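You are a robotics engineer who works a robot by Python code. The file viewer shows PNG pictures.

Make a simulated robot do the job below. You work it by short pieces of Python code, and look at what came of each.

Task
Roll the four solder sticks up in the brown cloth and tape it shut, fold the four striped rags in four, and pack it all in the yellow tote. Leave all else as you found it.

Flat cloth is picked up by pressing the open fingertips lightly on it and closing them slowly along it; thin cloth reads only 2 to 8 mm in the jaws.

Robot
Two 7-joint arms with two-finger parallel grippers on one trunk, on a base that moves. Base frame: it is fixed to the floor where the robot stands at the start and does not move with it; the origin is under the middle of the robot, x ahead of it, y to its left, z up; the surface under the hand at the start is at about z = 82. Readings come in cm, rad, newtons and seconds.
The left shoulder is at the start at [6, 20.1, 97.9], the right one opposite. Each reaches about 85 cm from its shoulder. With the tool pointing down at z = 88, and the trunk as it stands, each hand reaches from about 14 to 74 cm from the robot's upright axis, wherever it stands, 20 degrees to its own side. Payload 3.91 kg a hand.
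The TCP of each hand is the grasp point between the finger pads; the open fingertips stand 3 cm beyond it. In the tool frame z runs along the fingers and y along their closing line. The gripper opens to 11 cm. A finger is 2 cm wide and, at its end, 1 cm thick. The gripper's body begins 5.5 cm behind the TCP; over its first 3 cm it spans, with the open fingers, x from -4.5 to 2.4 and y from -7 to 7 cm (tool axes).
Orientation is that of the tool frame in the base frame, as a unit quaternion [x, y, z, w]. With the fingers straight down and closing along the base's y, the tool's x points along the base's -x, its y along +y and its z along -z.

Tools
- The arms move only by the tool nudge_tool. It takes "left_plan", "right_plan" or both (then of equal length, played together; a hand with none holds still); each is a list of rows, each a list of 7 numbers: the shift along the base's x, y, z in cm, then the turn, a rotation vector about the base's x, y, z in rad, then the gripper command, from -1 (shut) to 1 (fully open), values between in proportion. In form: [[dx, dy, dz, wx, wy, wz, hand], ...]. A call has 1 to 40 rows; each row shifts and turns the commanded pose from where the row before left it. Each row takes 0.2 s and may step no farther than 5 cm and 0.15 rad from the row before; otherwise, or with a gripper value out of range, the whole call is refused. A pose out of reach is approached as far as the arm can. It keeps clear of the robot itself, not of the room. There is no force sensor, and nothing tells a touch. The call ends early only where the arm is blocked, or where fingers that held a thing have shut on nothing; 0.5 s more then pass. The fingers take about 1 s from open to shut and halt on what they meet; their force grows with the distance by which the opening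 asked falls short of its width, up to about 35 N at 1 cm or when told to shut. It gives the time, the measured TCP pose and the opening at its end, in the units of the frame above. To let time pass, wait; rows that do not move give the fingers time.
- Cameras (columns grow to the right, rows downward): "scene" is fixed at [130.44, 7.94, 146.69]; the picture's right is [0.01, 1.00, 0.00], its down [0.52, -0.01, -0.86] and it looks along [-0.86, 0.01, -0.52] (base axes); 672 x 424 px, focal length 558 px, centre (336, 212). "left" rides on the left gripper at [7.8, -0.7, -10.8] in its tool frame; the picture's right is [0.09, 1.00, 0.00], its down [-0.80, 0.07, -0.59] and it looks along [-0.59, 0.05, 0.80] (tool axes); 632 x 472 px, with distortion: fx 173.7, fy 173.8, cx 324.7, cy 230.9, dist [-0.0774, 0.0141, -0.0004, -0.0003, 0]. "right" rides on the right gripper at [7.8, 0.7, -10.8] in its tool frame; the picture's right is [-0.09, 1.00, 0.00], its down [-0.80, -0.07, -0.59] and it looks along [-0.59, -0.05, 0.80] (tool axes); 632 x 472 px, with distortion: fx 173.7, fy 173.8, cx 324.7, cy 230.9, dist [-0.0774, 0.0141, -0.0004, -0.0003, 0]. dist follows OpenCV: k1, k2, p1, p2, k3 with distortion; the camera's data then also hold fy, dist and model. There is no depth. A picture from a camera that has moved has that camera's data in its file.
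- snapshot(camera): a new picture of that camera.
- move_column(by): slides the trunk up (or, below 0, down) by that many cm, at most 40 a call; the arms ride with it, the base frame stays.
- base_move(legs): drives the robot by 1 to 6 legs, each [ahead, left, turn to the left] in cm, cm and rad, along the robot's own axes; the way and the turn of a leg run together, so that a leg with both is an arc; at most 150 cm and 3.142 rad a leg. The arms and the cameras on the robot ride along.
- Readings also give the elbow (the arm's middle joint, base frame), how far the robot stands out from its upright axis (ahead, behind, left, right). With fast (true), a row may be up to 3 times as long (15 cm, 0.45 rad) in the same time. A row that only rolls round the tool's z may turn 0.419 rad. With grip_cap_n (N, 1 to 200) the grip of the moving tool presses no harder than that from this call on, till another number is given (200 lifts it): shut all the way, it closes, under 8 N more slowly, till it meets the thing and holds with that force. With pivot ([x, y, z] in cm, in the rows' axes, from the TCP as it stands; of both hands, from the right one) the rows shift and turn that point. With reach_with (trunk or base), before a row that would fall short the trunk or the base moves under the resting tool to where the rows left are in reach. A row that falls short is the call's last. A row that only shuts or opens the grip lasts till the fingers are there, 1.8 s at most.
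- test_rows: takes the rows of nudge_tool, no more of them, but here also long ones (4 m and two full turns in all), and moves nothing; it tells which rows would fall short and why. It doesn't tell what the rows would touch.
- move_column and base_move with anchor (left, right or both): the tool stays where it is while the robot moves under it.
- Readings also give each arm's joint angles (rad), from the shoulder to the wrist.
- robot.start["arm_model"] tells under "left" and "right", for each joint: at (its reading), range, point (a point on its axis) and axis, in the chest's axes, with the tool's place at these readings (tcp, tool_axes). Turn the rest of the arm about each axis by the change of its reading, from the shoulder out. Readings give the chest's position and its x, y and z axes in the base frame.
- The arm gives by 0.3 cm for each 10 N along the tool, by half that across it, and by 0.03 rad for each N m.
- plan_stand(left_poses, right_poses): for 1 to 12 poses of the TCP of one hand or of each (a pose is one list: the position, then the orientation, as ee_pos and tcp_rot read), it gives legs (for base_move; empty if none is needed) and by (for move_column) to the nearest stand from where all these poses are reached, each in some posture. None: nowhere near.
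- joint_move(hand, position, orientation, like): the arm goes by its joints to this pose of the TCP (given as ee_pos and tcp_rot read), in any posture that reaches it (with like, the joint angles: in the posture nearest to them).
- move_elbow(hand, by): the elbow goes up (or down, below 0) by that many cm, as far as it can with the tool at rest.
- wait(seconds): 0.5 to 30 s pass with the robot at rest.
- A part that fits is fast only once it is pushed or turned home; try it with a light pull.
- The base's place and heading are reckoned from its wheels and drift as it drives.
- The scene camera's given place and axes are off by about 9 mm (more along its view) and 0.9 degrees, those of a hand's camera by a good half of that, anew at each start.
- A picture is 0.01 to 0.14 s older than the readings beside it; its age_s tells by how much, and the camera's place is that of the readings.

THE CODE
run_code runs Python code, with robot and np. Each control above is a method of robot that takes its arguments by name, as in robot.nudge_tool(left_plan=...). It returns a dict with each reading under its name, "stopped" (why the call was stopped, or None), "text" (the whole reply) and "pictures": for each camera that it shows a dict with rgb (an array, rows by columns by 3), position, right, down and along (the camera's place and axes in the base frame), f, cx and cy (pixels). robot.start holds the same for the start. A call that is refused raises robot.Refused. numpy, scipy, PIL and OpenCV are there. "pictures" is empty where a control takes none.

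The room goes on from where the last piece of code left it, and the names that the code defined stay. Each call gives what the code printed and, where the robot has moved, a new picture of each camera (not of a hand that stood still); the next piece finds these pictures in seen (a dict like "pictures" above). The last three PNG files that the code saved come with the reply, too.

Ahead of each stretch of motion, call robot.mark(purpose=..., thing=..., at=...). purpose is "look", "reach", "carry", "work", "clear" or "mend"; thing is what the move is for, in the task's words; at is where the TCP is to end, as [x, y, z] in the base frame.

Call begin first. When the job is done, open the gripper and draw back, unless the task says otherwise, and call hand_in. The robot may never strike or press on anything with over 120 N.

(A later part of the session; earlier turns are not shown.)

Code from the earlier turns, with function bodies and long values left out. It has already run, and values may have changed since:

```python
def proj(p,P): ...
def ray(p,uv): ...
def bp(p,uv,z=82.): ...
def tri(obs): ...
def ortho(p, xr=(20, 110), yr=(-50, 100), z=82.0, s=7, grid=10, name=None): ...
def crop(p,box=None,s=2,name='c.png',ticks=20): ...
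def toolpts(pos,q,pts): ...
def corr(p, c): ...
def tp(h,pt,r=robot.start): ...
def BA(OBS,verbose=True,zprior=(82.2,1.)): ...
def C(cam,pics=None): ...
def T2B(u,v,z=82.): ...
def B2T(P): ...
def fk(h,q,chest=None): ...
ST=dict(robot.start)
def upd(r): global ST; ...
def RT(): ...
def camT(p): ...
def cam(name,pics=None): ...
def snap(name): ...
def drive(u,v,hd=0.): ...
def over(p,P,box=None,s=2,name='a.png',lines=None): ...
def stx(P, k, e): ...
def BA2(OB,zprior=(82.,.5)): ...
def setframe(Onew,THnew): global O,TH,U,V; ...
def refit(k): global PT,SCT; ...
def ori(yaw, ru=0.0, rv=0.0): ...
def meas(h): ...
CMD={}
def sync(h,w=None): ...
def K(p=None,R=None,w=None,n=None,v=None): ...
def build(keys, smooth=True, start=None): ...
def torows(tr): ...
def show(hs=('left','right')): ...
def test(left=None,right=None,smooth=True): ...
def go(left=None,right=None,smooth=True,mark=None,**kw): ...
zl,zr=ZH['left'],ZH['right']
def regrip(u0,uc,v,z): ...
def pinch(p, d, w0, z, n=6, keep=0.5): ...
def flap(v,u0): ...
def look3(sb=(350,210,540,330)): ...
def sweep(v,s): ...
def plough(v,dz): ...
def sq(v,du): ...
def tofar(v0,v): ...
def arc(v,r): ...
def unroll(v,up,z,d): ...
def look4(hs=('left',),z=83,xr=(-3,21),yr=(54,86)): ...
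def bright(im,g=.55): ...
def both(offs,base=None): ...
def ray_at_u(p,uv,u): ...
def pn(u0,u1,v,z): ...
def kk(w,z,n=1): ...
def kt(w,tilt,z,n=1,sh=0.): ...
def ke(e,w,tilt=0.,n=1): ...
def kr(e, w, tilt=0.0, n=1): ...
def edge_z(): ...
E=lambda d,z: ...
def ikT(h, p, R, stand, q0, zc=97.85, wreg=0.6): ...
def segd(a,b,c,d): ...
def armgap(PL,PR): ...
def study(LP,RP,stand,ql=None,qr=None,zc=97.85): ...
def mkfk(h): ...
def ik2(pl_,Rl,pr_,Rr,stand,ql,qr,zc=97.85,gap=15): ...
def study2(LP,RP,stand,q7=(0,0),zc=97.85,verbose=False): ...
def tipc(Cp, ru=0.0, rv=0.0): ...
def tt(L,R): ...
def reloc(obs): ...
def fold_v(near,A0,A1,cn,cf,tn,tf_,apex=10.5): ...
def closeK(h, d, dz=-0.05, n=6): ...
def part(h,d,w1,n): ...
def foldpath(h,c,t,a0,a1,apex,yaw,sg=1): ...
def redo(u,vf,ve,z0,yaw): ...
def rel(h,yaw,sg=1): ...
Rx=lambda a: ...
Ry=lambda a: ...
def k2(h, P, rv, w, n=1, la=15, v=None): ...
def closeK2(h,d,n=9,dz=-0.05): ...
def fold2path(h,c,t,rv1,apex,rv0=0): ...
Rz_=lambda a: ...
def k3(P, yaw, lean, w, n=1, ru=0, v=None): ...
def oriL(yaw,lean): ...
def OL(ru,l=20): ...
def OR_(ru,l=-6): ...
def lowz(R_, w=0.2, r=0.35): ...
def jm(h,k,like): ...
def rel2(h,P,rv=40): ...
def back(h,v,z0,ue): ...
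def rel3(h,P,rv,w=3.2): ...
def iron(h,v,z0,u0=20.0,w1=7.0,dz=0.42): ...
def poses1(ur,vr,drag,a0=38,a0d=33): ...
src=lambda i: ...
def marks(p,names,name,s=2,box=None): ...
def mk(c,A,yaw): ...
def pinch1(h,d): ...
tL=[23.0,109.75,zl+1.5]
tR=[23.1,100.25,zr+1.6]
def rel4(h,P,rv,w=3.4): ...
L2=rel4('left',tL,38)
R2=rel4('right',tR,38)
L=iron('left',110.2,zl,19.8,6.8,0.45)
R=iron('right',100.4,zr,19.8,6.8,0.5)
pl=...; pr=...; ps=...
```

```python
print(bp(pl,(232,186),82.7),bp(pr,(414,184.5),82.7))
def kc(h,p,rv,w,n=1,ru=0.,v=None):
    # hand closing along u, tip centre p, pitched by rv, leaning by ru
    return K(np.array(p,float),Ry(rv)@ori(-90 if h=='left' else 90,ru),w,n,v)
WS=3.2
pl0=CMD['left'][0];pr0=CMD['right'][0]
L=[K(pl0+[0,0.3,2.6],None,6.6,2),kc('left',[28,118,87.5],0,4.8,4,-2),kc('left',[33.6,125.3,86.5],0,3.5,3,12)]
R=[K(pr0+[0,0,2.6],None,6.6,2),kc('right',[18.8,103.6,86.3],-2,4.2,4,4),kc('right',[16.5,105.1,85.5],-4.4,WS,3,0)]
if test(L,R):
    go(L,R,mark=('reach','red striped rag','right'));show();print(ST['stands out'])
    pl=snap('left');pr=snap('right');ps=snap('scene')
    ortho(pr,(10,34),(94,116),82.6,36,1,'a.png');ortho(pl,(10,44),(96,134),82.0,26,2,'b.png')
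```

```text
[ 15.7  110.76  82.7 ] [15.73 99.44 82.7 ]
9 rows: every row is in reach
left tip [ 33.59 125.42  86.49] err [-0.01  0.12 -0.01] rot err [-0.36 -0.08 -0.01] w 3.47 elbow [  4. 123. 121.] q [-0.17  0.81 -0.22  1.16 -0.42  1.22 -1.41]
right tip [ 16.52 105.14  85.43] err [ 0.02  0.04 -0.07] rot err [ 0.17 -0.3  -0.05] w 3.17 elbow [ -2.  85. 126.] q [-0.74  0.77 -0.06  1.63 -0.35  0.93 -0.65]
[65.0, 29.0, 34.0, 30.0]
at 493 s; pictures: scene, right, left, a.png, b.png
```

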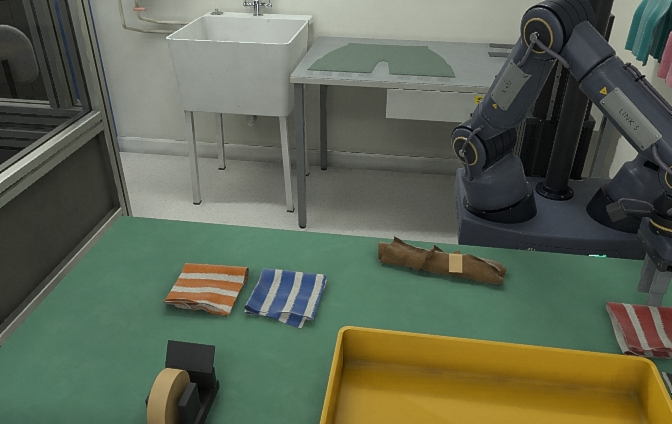

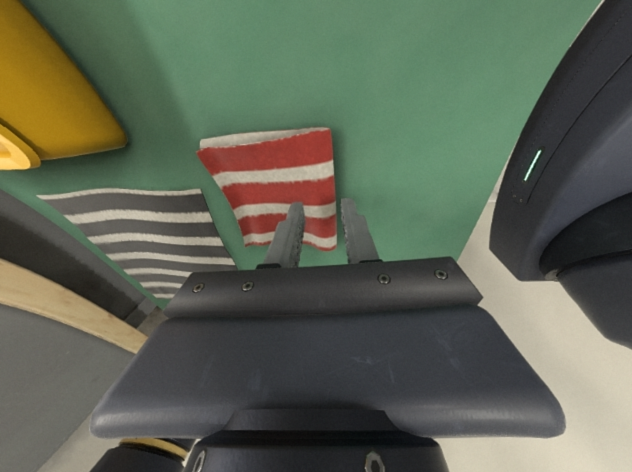

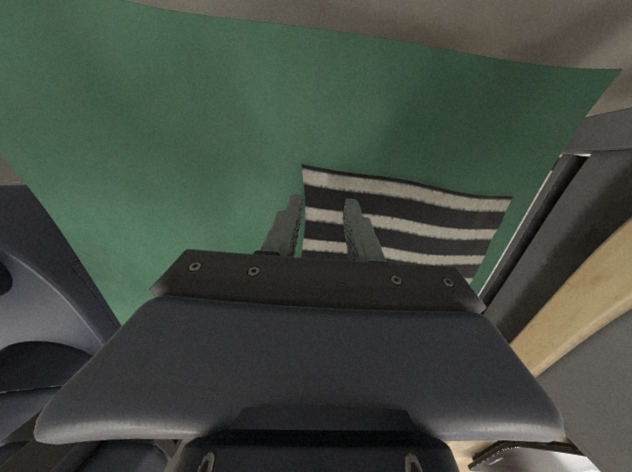

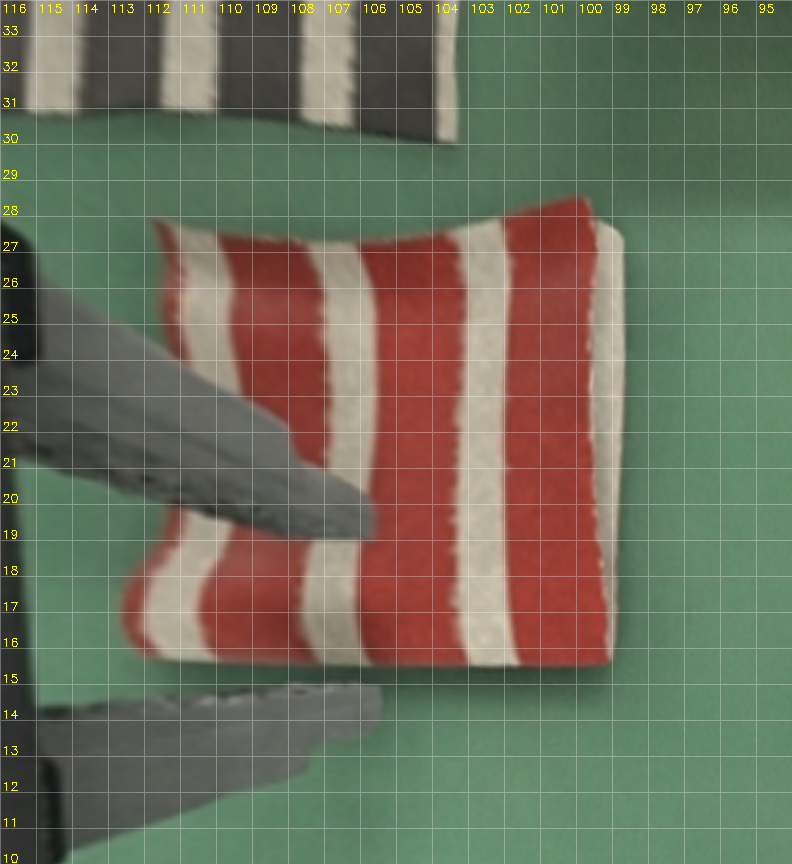

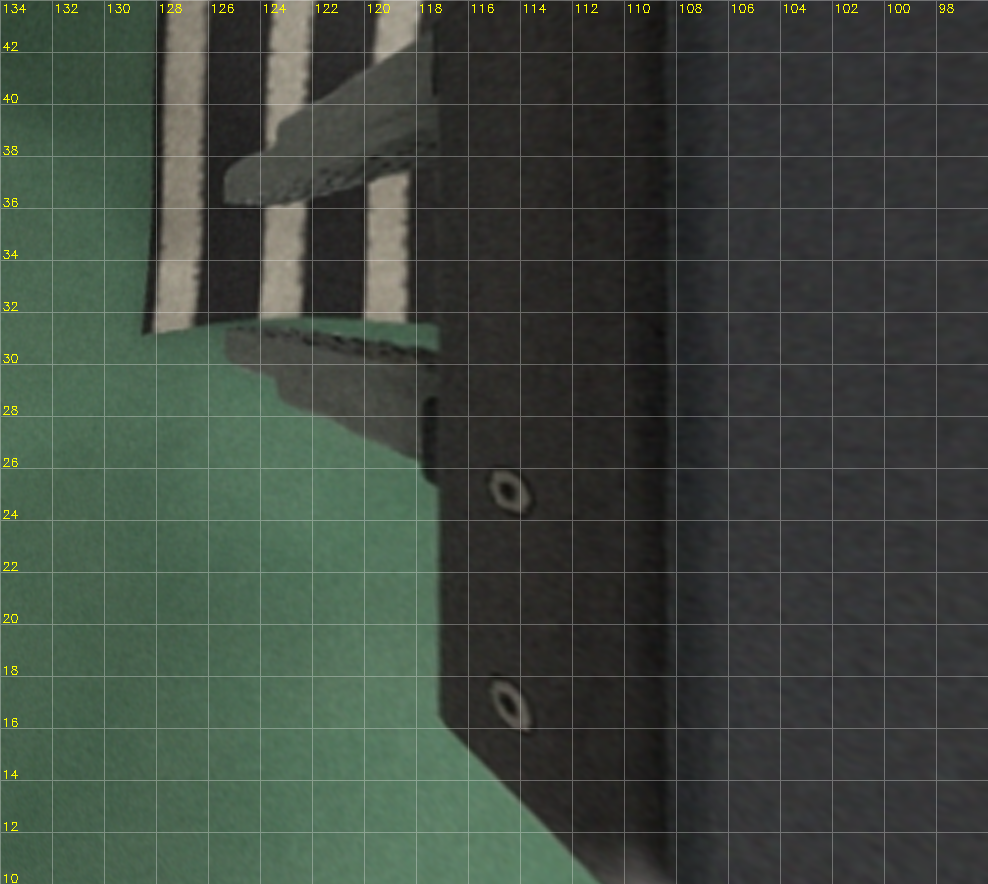

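```python
go(None,[kc('right',[16.7,105.0,83.2],-4.4,WS,2),kc('right',[16.7,105.0,82.17],-4.4,WS,3)],mark=('reach','red striped rag','right'));show(('right',))
pr=snap('right');crop(pr,(240,120,400,260),6,'a.png',20)
go(None,closeK2('right',[1,0,0],8,0.0),smooth=False);show(('right',))
pr=snap('right');ps=snap('scene');crop(pr,(240,120,400,260),6,'b.png',20);crop(ps,(560,250,672,380),6,'c.png',20)
```

```text
right tip [ 16.69 105.09  82.17] err [-0.01  0.09 -0.  ] rot err [ 0.08 -0.23 -0.05] w 3.15 elbow [ -1.  86. 125.] q [-0.73  0.83 -0.07  1.66 -0.36  0.85 -0.64]
right tip [ 17.96 105.15  82.27] err [-0.14  0.15  0.05] rot err [-0.03  0.01  0.19] w 1.03 elbow [ -0.  86. 124.] q [-0.7   0.85 -0.07  1.61 -0.36  0.88 -0.67]
at 496 s; pictures: scene, right, a.png, b.png, c.png
```

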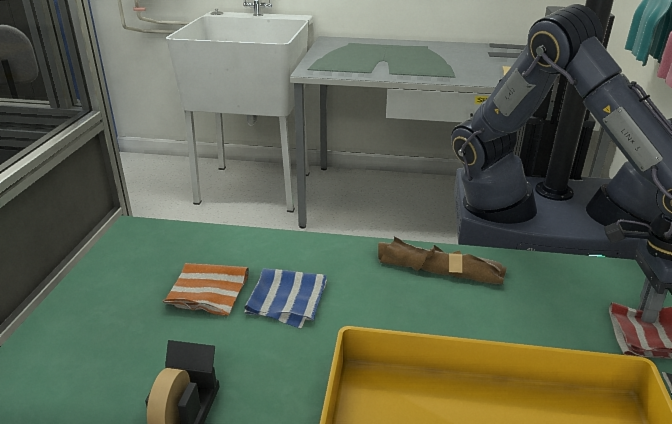

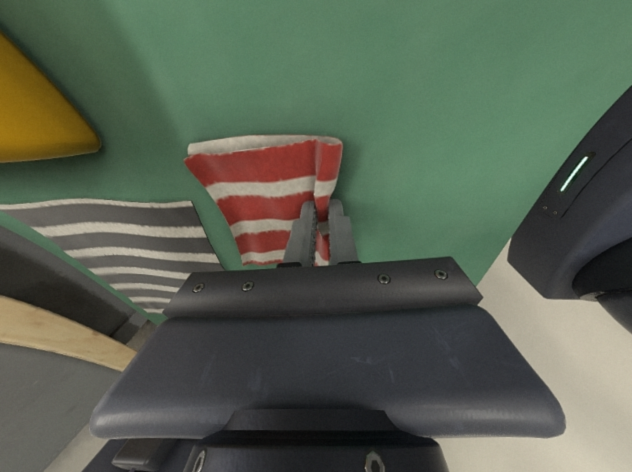

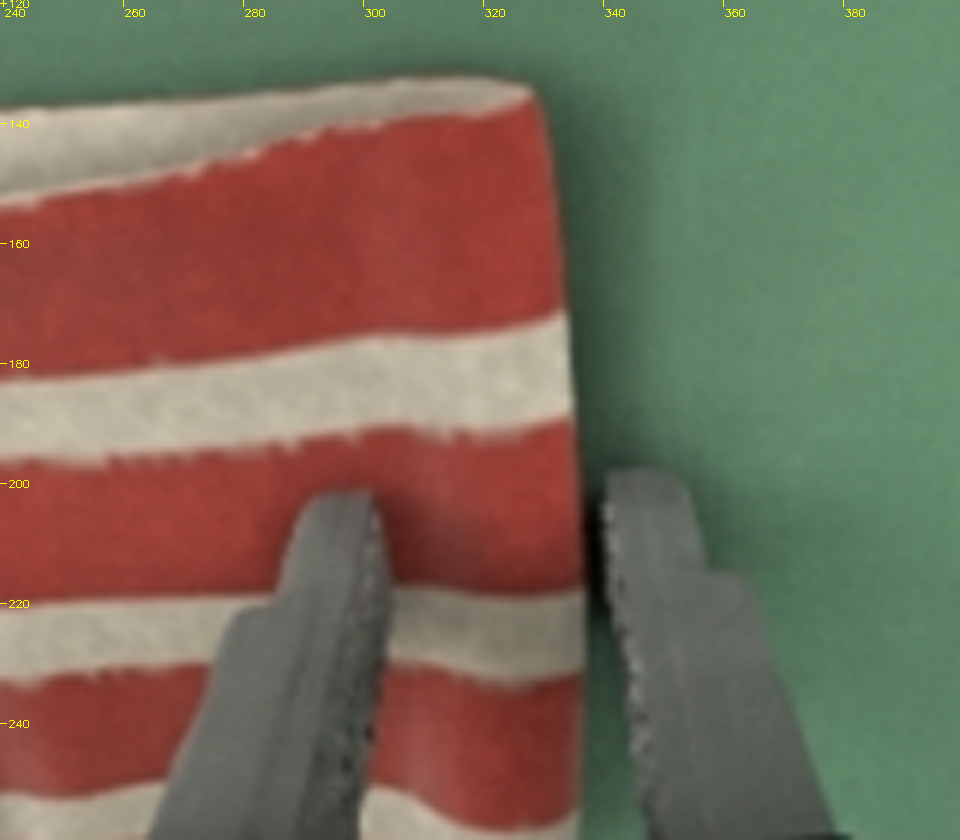

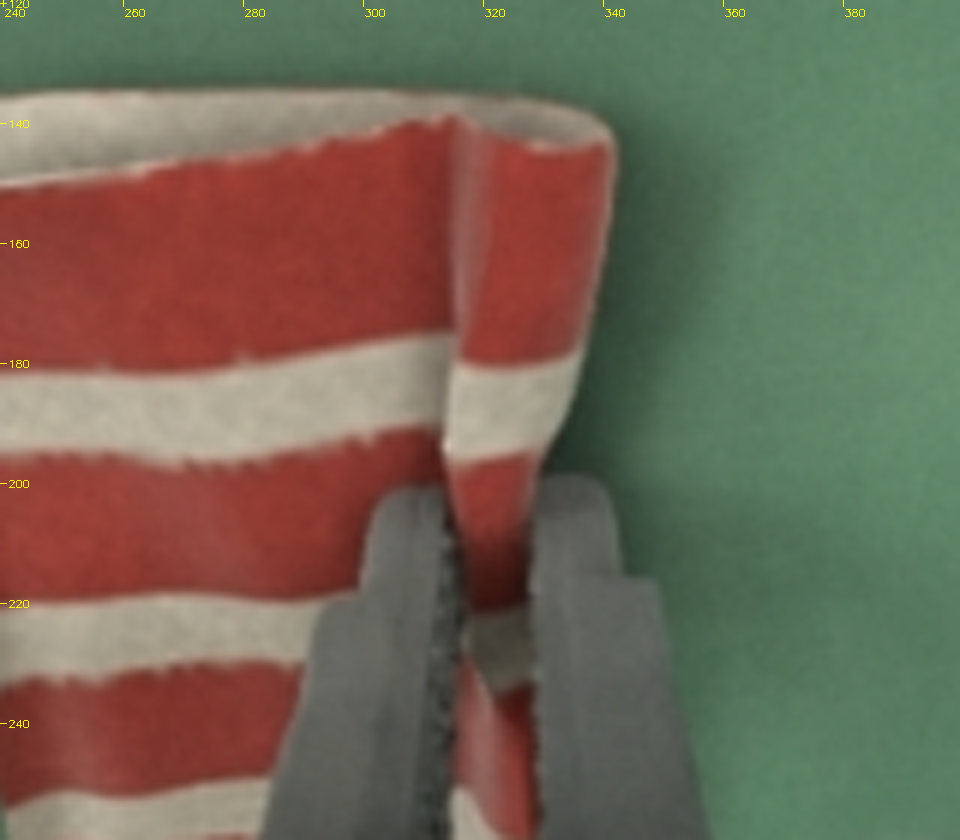

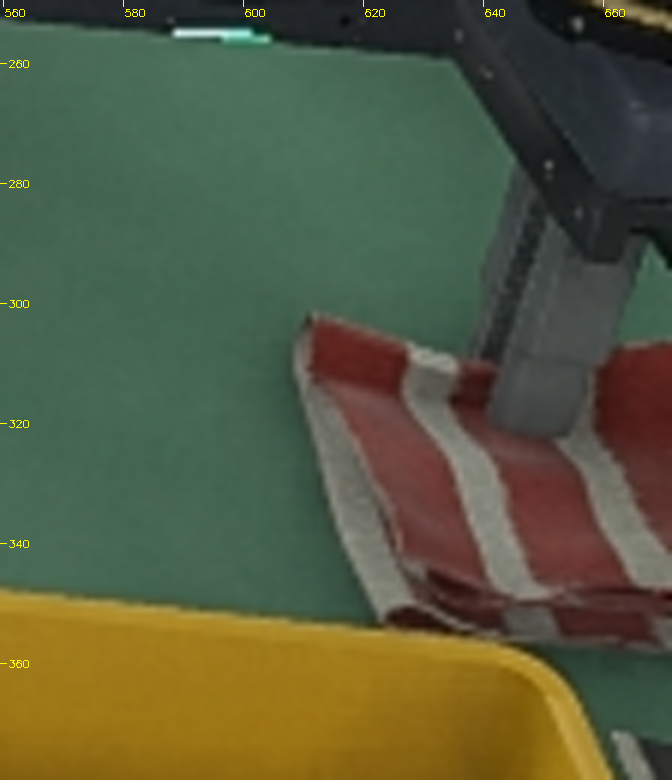

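```python
R=[kc('right',[19.2,105,85.5],-6,0,3),kc('right',[22,103,91.5],-10,0,3),kc('right',[24.5,92,94.2],-15,0,4),kc('right',[26,77.5,94],-20,0,5)]
if test(None,R):
    go(None,R,mark=('carry','red striped rag','right'));show(('right',))
    pr=snap('right');ps=snap('scene');crop(pr,(200,100,420,280),5,'b.png',20);crop(ps,(420,200,600,380),6,'c.png',20)
```

```text
15 rows: every row is in reach
right tip [25.99 77.53 94.  ] err [-0.01  0.03 -0.  ] rot err [-0.21  0.06 -0.21] w 0.94 elbow [-10.  70. 129.] q [-0.28  0.31 -0.17  1.75 -0.46  0.81 -1.23]
at 500 s; pictures: scene, right, b.png, c.png
```

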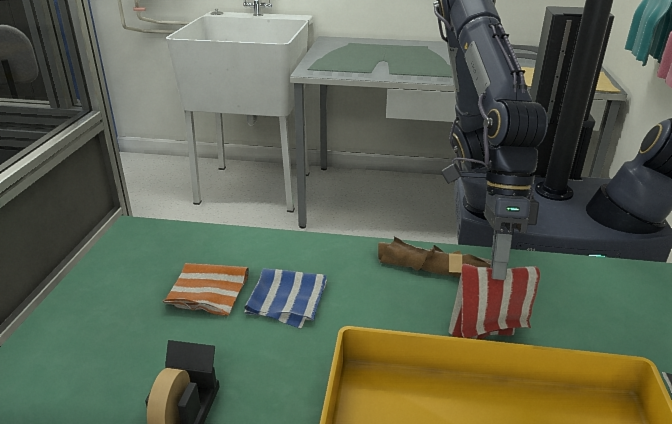

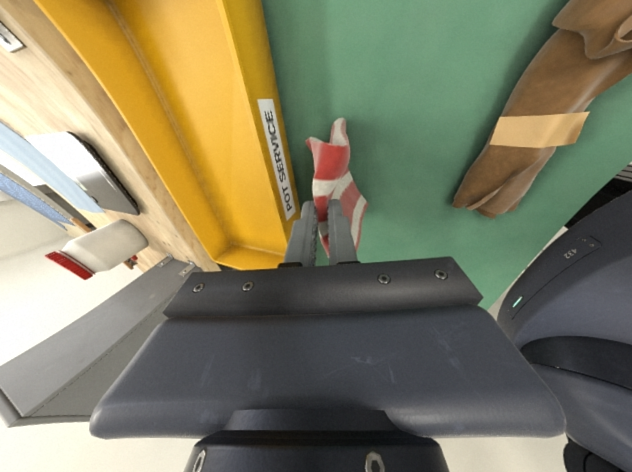

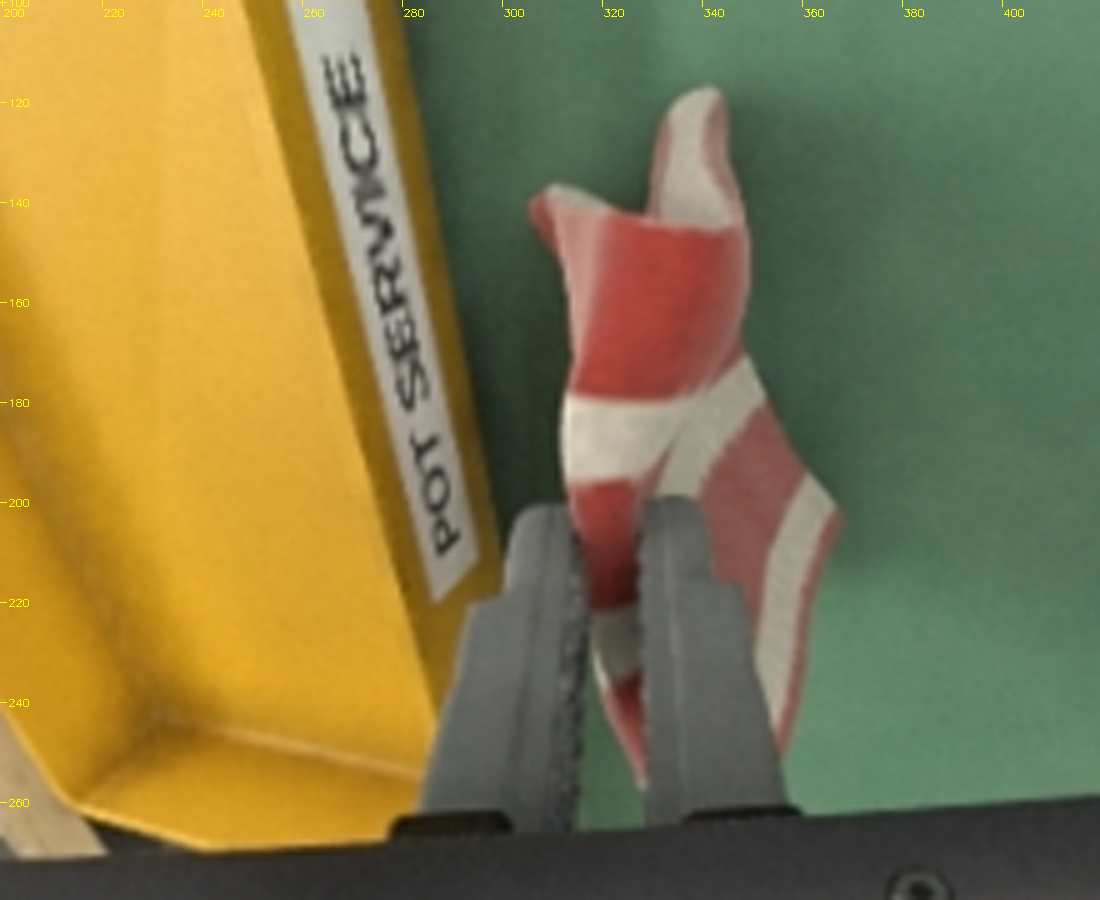

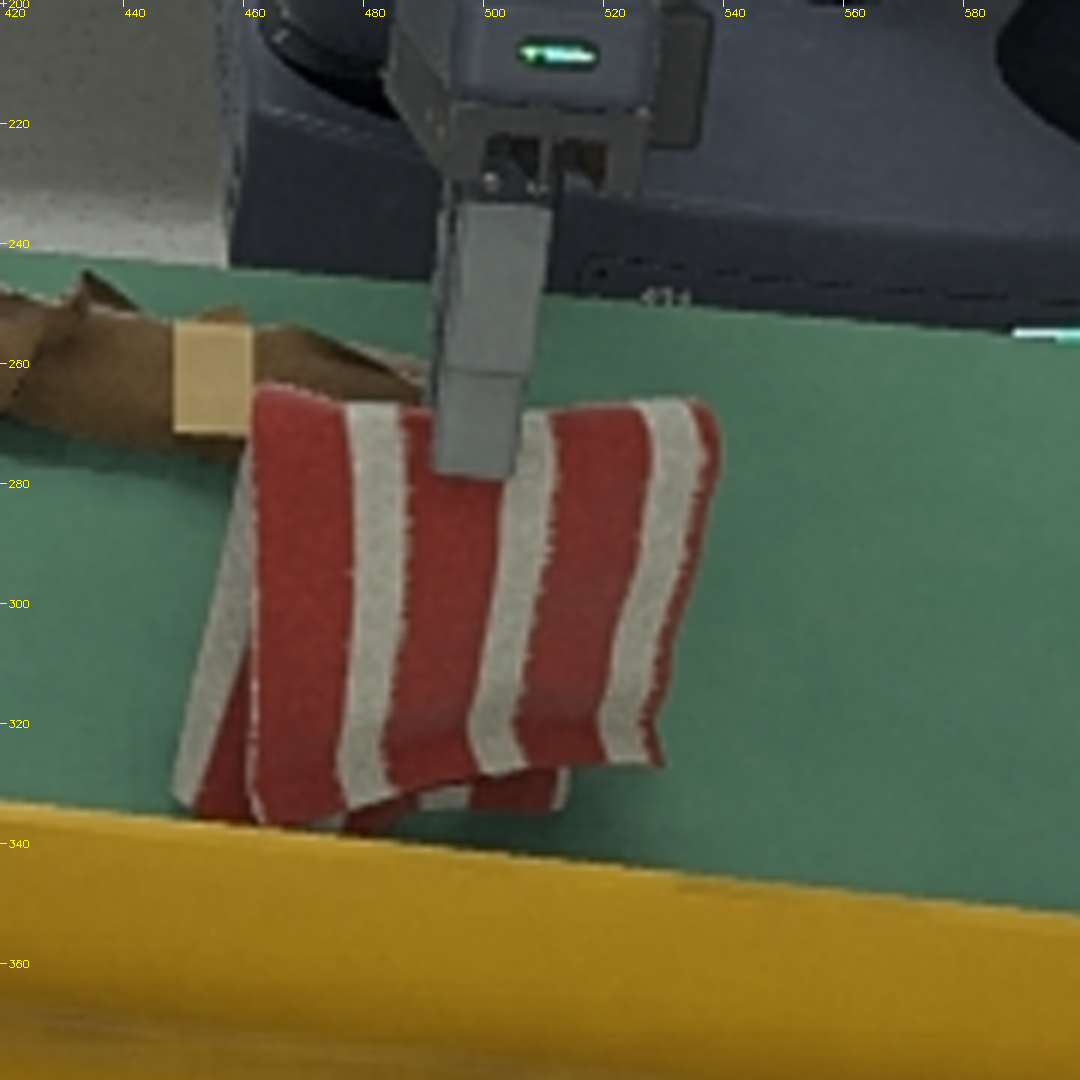

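```python
for a,b in [((449.5,332),(341.5,117)),((513,334),(367.5,202.5)),((463,336.5),(309,137))]: print(tri([(ps,a),(pr,b)]))
pl=snap('left');crop(pl,(150,150,400,300),5,'a.png',20)
```

```text
(array([27.21, 71.35, 82.24]), [array([-1.5, -0.2]), array([-0.1,  2.2])])
(array([23.85, 82.99, 80.48]), [array([ 2.3, -0.8]), array([-0.1, -2.5])])
(array([30.73, 73.09, 84.76]), [array([-1.5, -0. ]), array([0.1, 2.1])])
at 500 s; pictures: a.png
```

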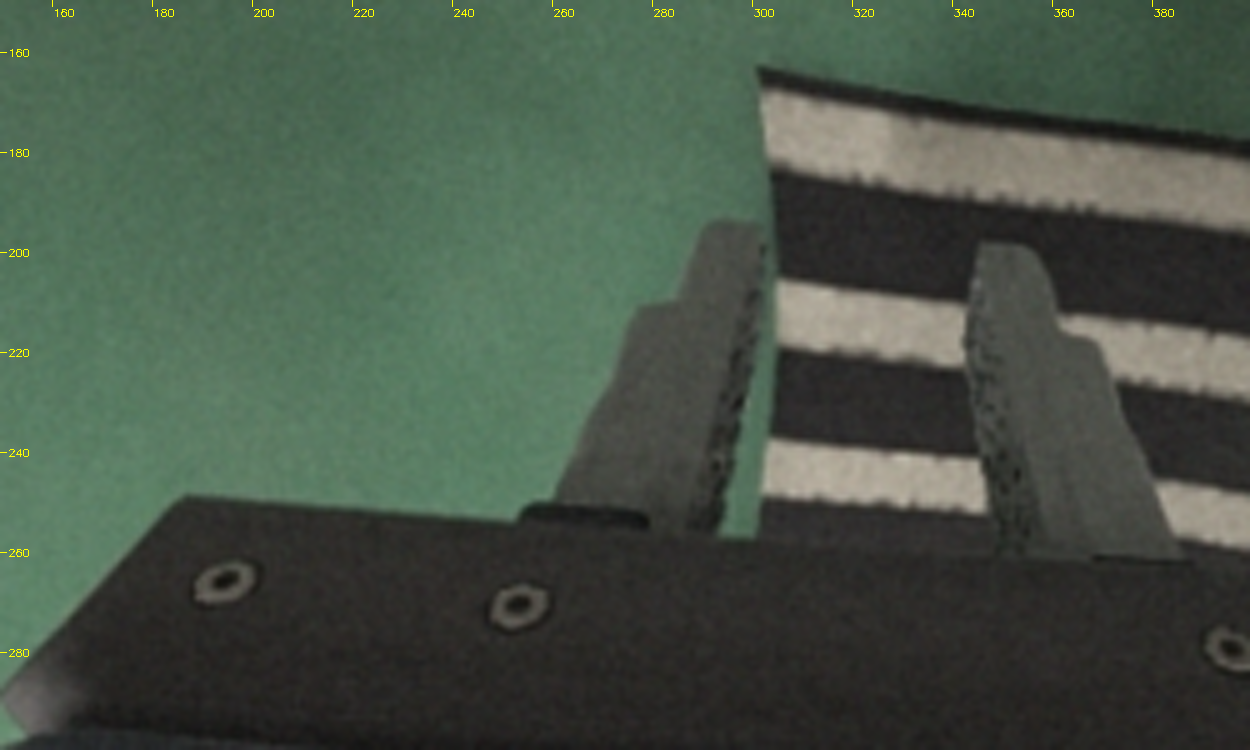

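```python
R=[kc('right',[29,77.5,94.5],-28,0,3),kc('right',[25.3,77.5,92.0],-28,0,4),kc('right',[22.0,77.5,88],-26,0,3),kc('right',[19.7,77.5,84.6],-22,0,3),kc('right',[18.7,77.5,83.0],-20,0,3)]
if test(None,R):
    go(None,R,mark=('carry','red striped rag','right'));show(('right',))
    pr=snap('right');ps=snap('scene');crop(pr,(200,100,420,280),5,'b.png',20);crop(ps,(420,220,580,360),7,'c.png',20)
```

```text
16 rows: every row is in reach
right tip [18.67 77.6  83.02] err [-0.03  0.1   0.02] rot err [-0.09  0.08  0.06] w 0.88 elbow [ -9.  71. 129.] q [-0.34  0.35 -0.33  2.15 -0.67  0.39 -1.  ]
at 504 s; pictures: scene, right, b.png, c.png
```

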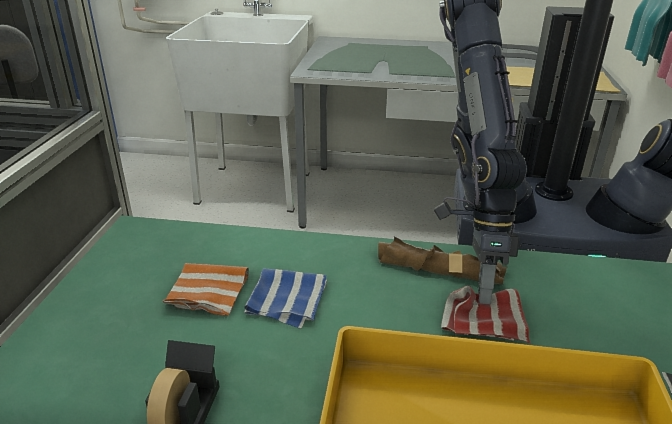

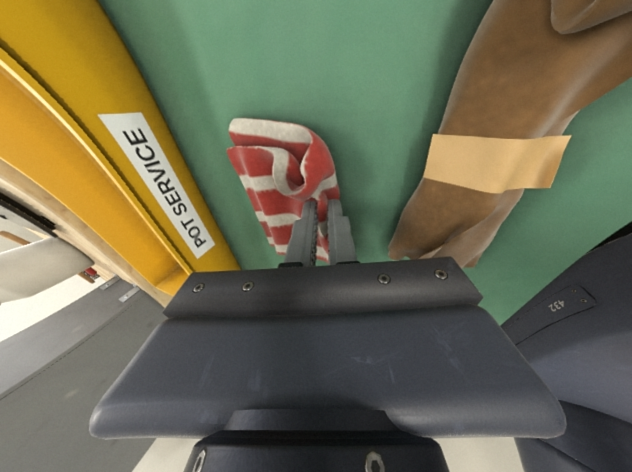

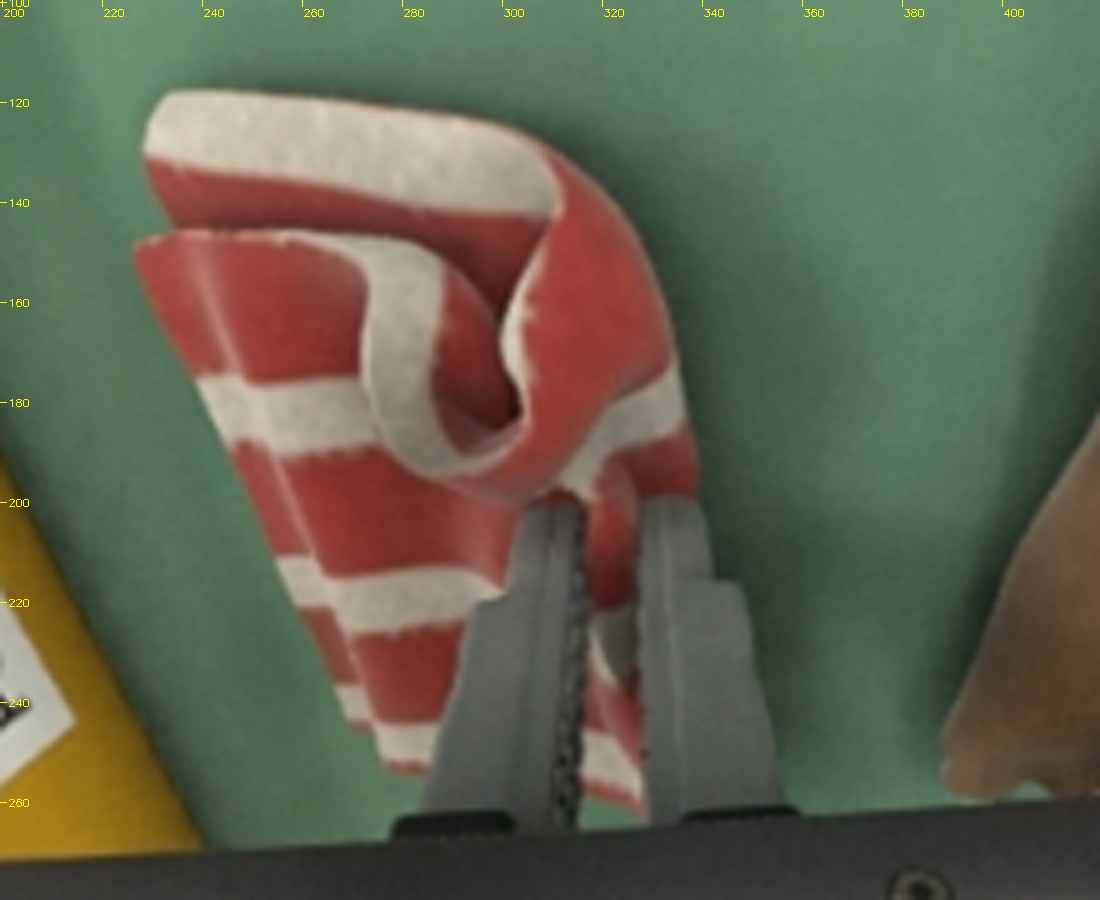

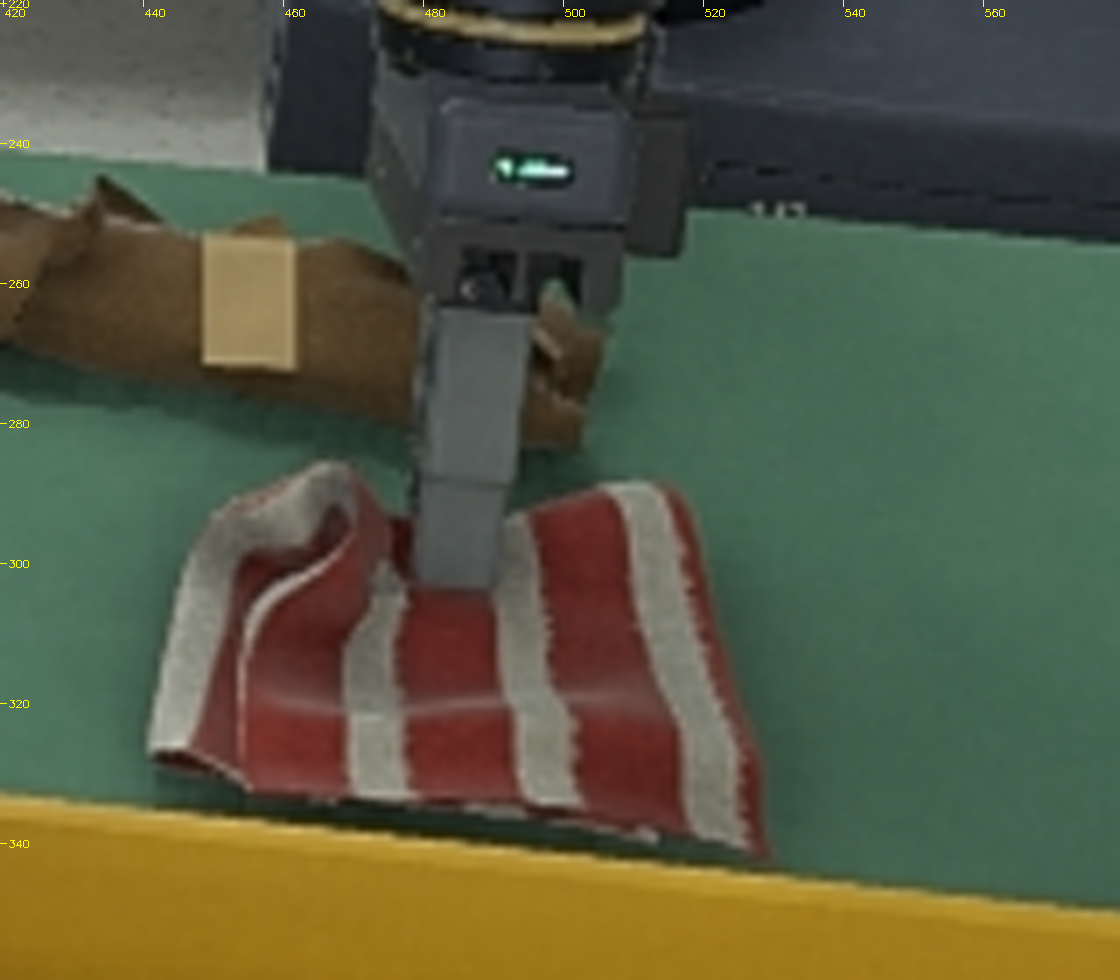

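```python
R=[kc('right',[17.2,77.5,83.0],-12,4.0,5),K(None,None,4.0,1)]
go(None,R,smooth=False,mark=('clear','red striped rag','right'));show(('right',))
pr=snap('right');ps=snap('scene');crop(pr,(200,90,420,280),5,'b.png',20);crop(ps,(420,220,580,360),7,'c.png',20)
```

```text
right tip [17.19 77.57 82.99] err [-0.01  0.07 -0.01] rot err [ 0.   -0.04  0.23] w 4.0 elbow [ -8.  71. 129.] q [-0.26  0.36 -0.24  2.09 -0.52  0.56 -1.14]
at 505 s; pictures: scene, right, b.png, c.png
```

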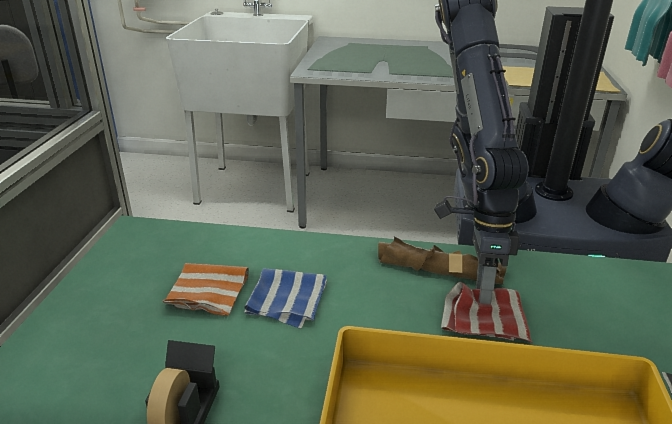

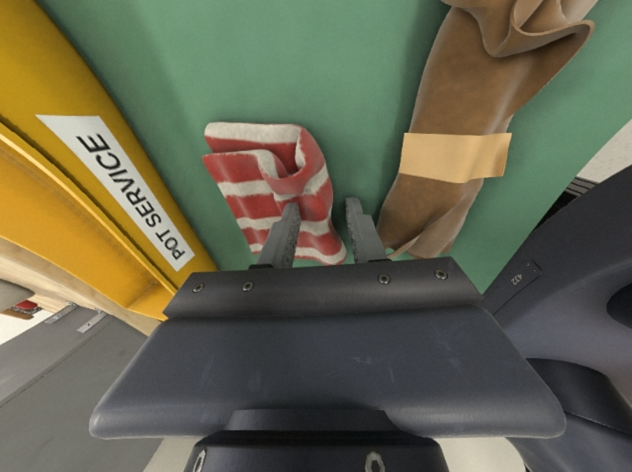

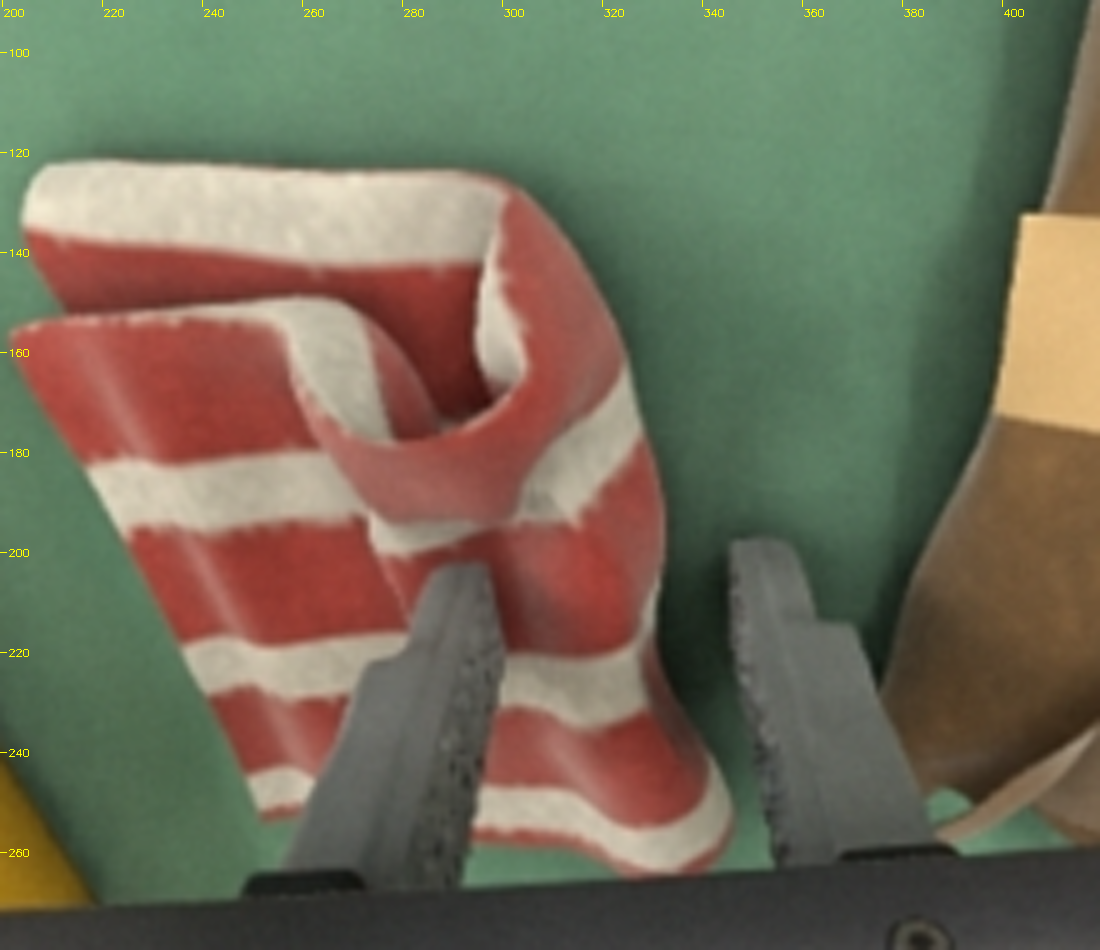

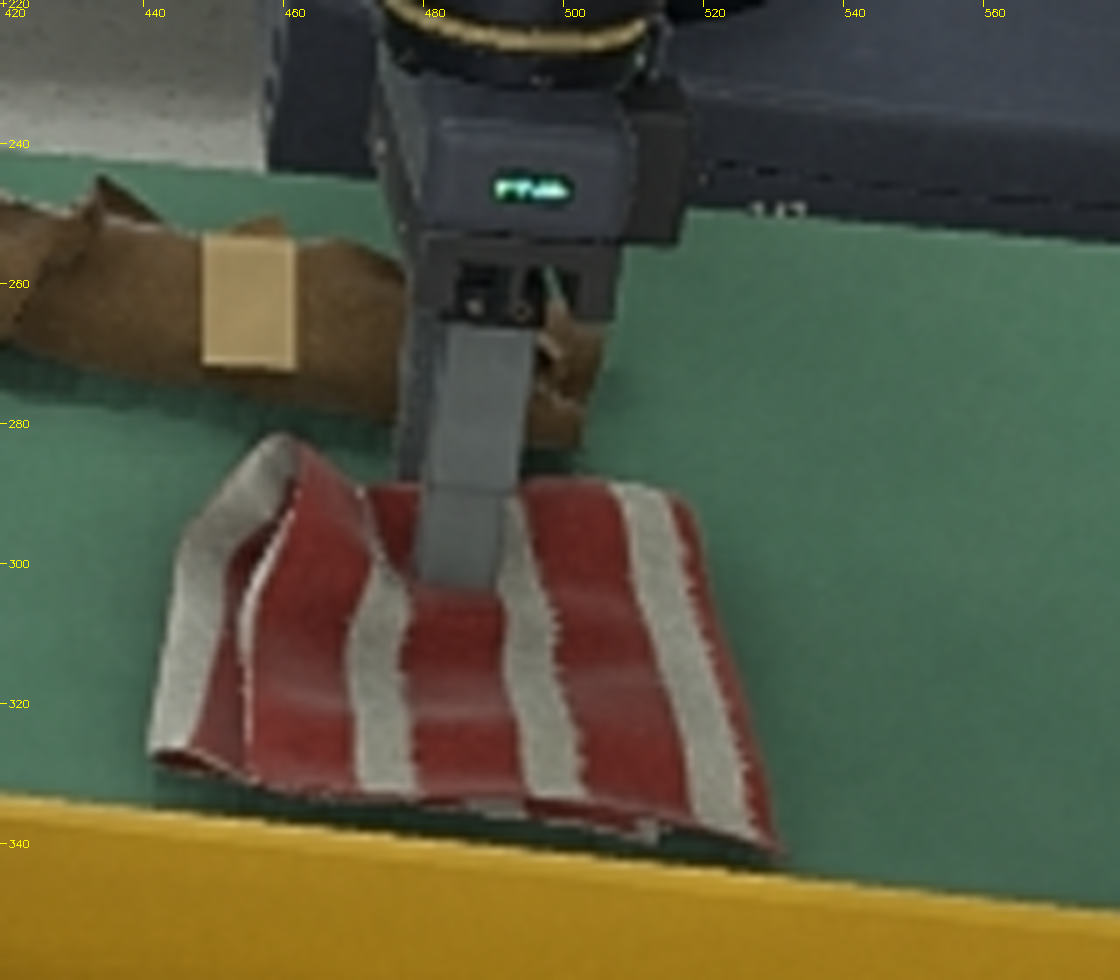

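```python
R=[kc('right',[17.4,78.0,86.5],-8,3.6,2),kc('right',[20.5,77.5,89],-3,2.4,2),kc('right',[25.0,75.5,88.5],0,1.0,3,8)]
go(None,R,mark=('mend','red striped rag','right'));show(('right',))
pr0_=pr;pr=snap('right');ps=snap('scene');crop(pr,(260,90,460,270),5,'b.png',20);crop(ps,(420,220,580,360),7,'c.png',20);ortho(pr,(12,34),(66,90),82.4,40,1,'a.png')
```

```text
right tip [24.93 75.55 88.54] err [-0.07  0.05  0.04] rot err [-0.03 -0.09 -0.07] w 0.97 elbow [ -3.  69. 126.] q [-0.05  0.51 -0.11  1.53 -0.18  1.1  -1.53]
at 507 s; pictures: scene, right, b.png, c.png, a.png
```

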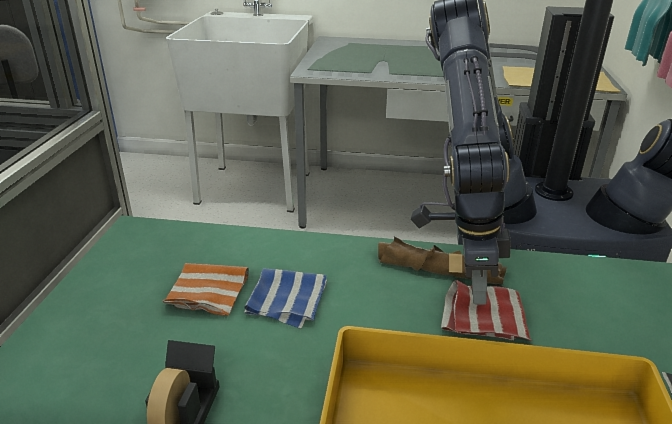

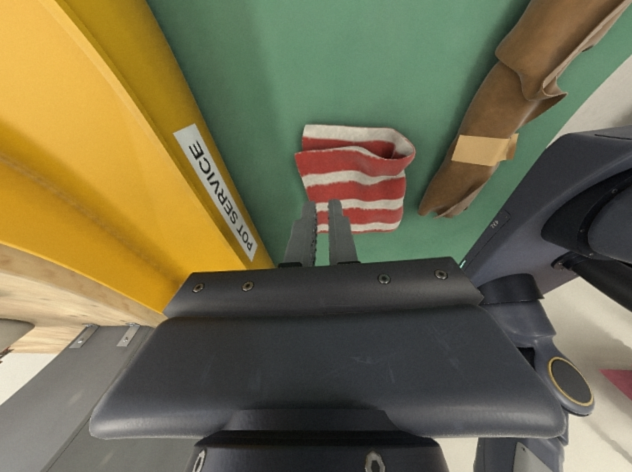

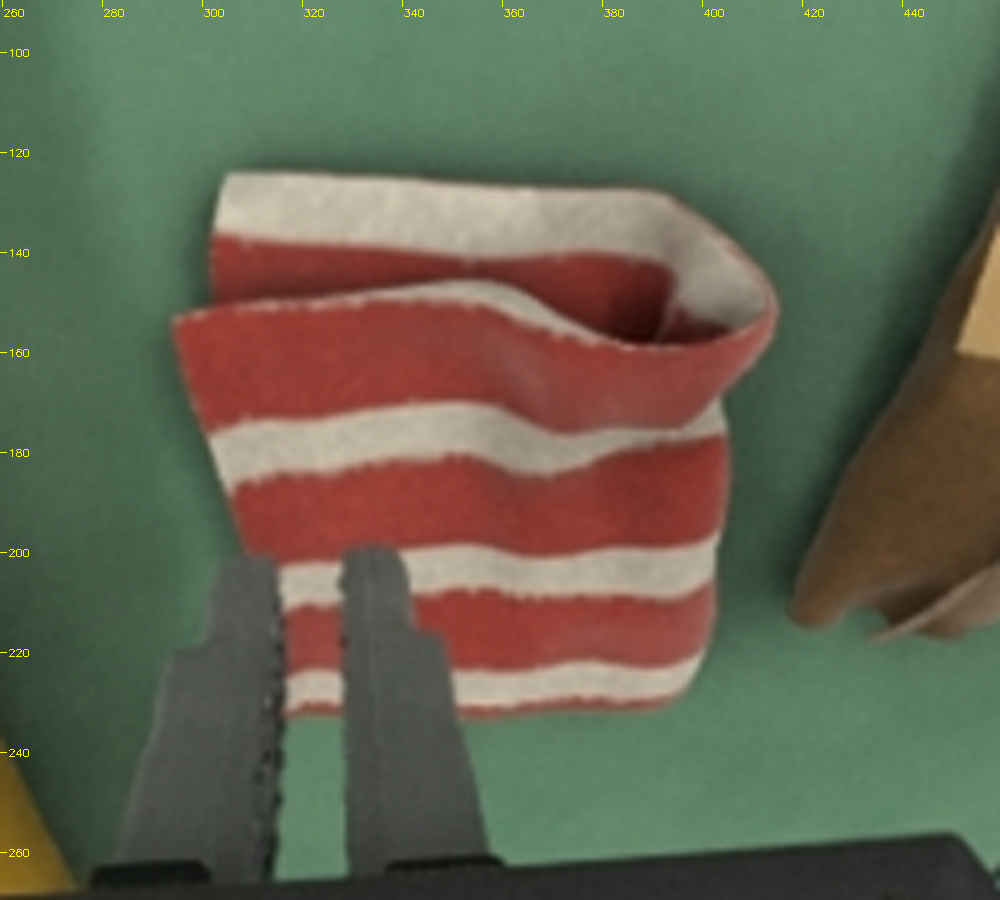

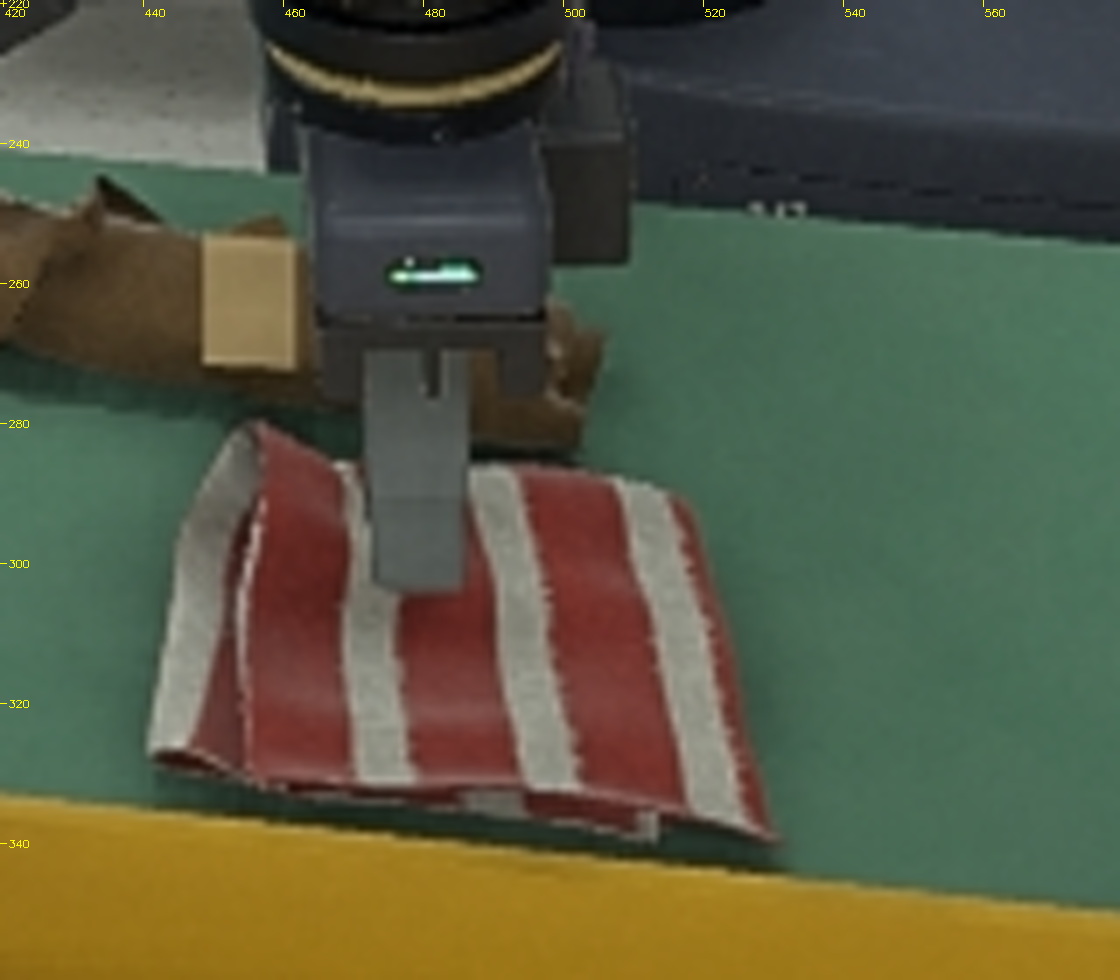

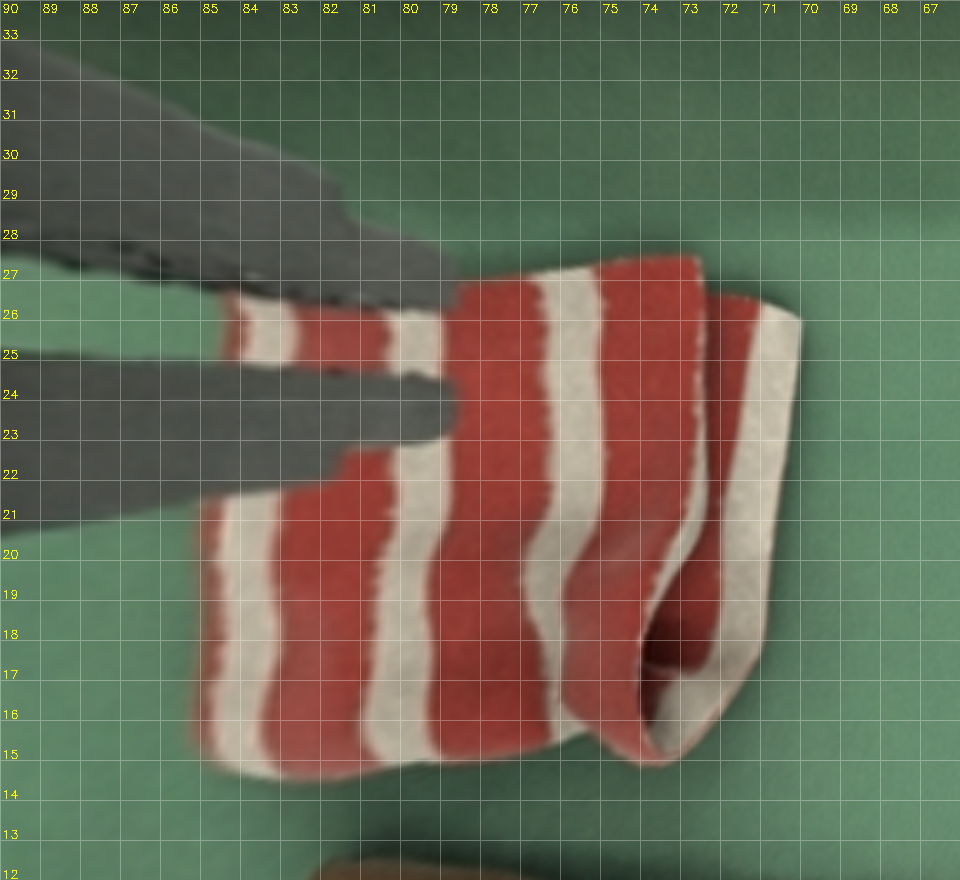

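```python
z=zr+0.58
go(None,[kc('right',[23.9,74.2,85],0,0.9,2,4),kc('right',[23.4,73.9,z],0,0.8,3,4)],mark=('mend','red striped rag','right'))
go(None,[kc('right',[23.8-8.0/2,73.7,z+0.05],0,8.0,9,4)],smooth=False);show(('right',))
pr=snap('right');ps=snap('scene');crop(pr,(220,110,440,270),5,'b.png',20);crop(ps,(420,220,580,360),7,'c.png',20)
```

```text
right tip [19.76 73.7  82.59] err [-0.04  0.   -0.  ] rot err [-0.16 -0.3   0.02] w 7.99 elbow [ -4.  69. 126.] q [-0.04  0.48 -0.16  1.8  -0.28  0.86 -1.49]
at 511 s; pictures: scene, right, b.png, c.png
```

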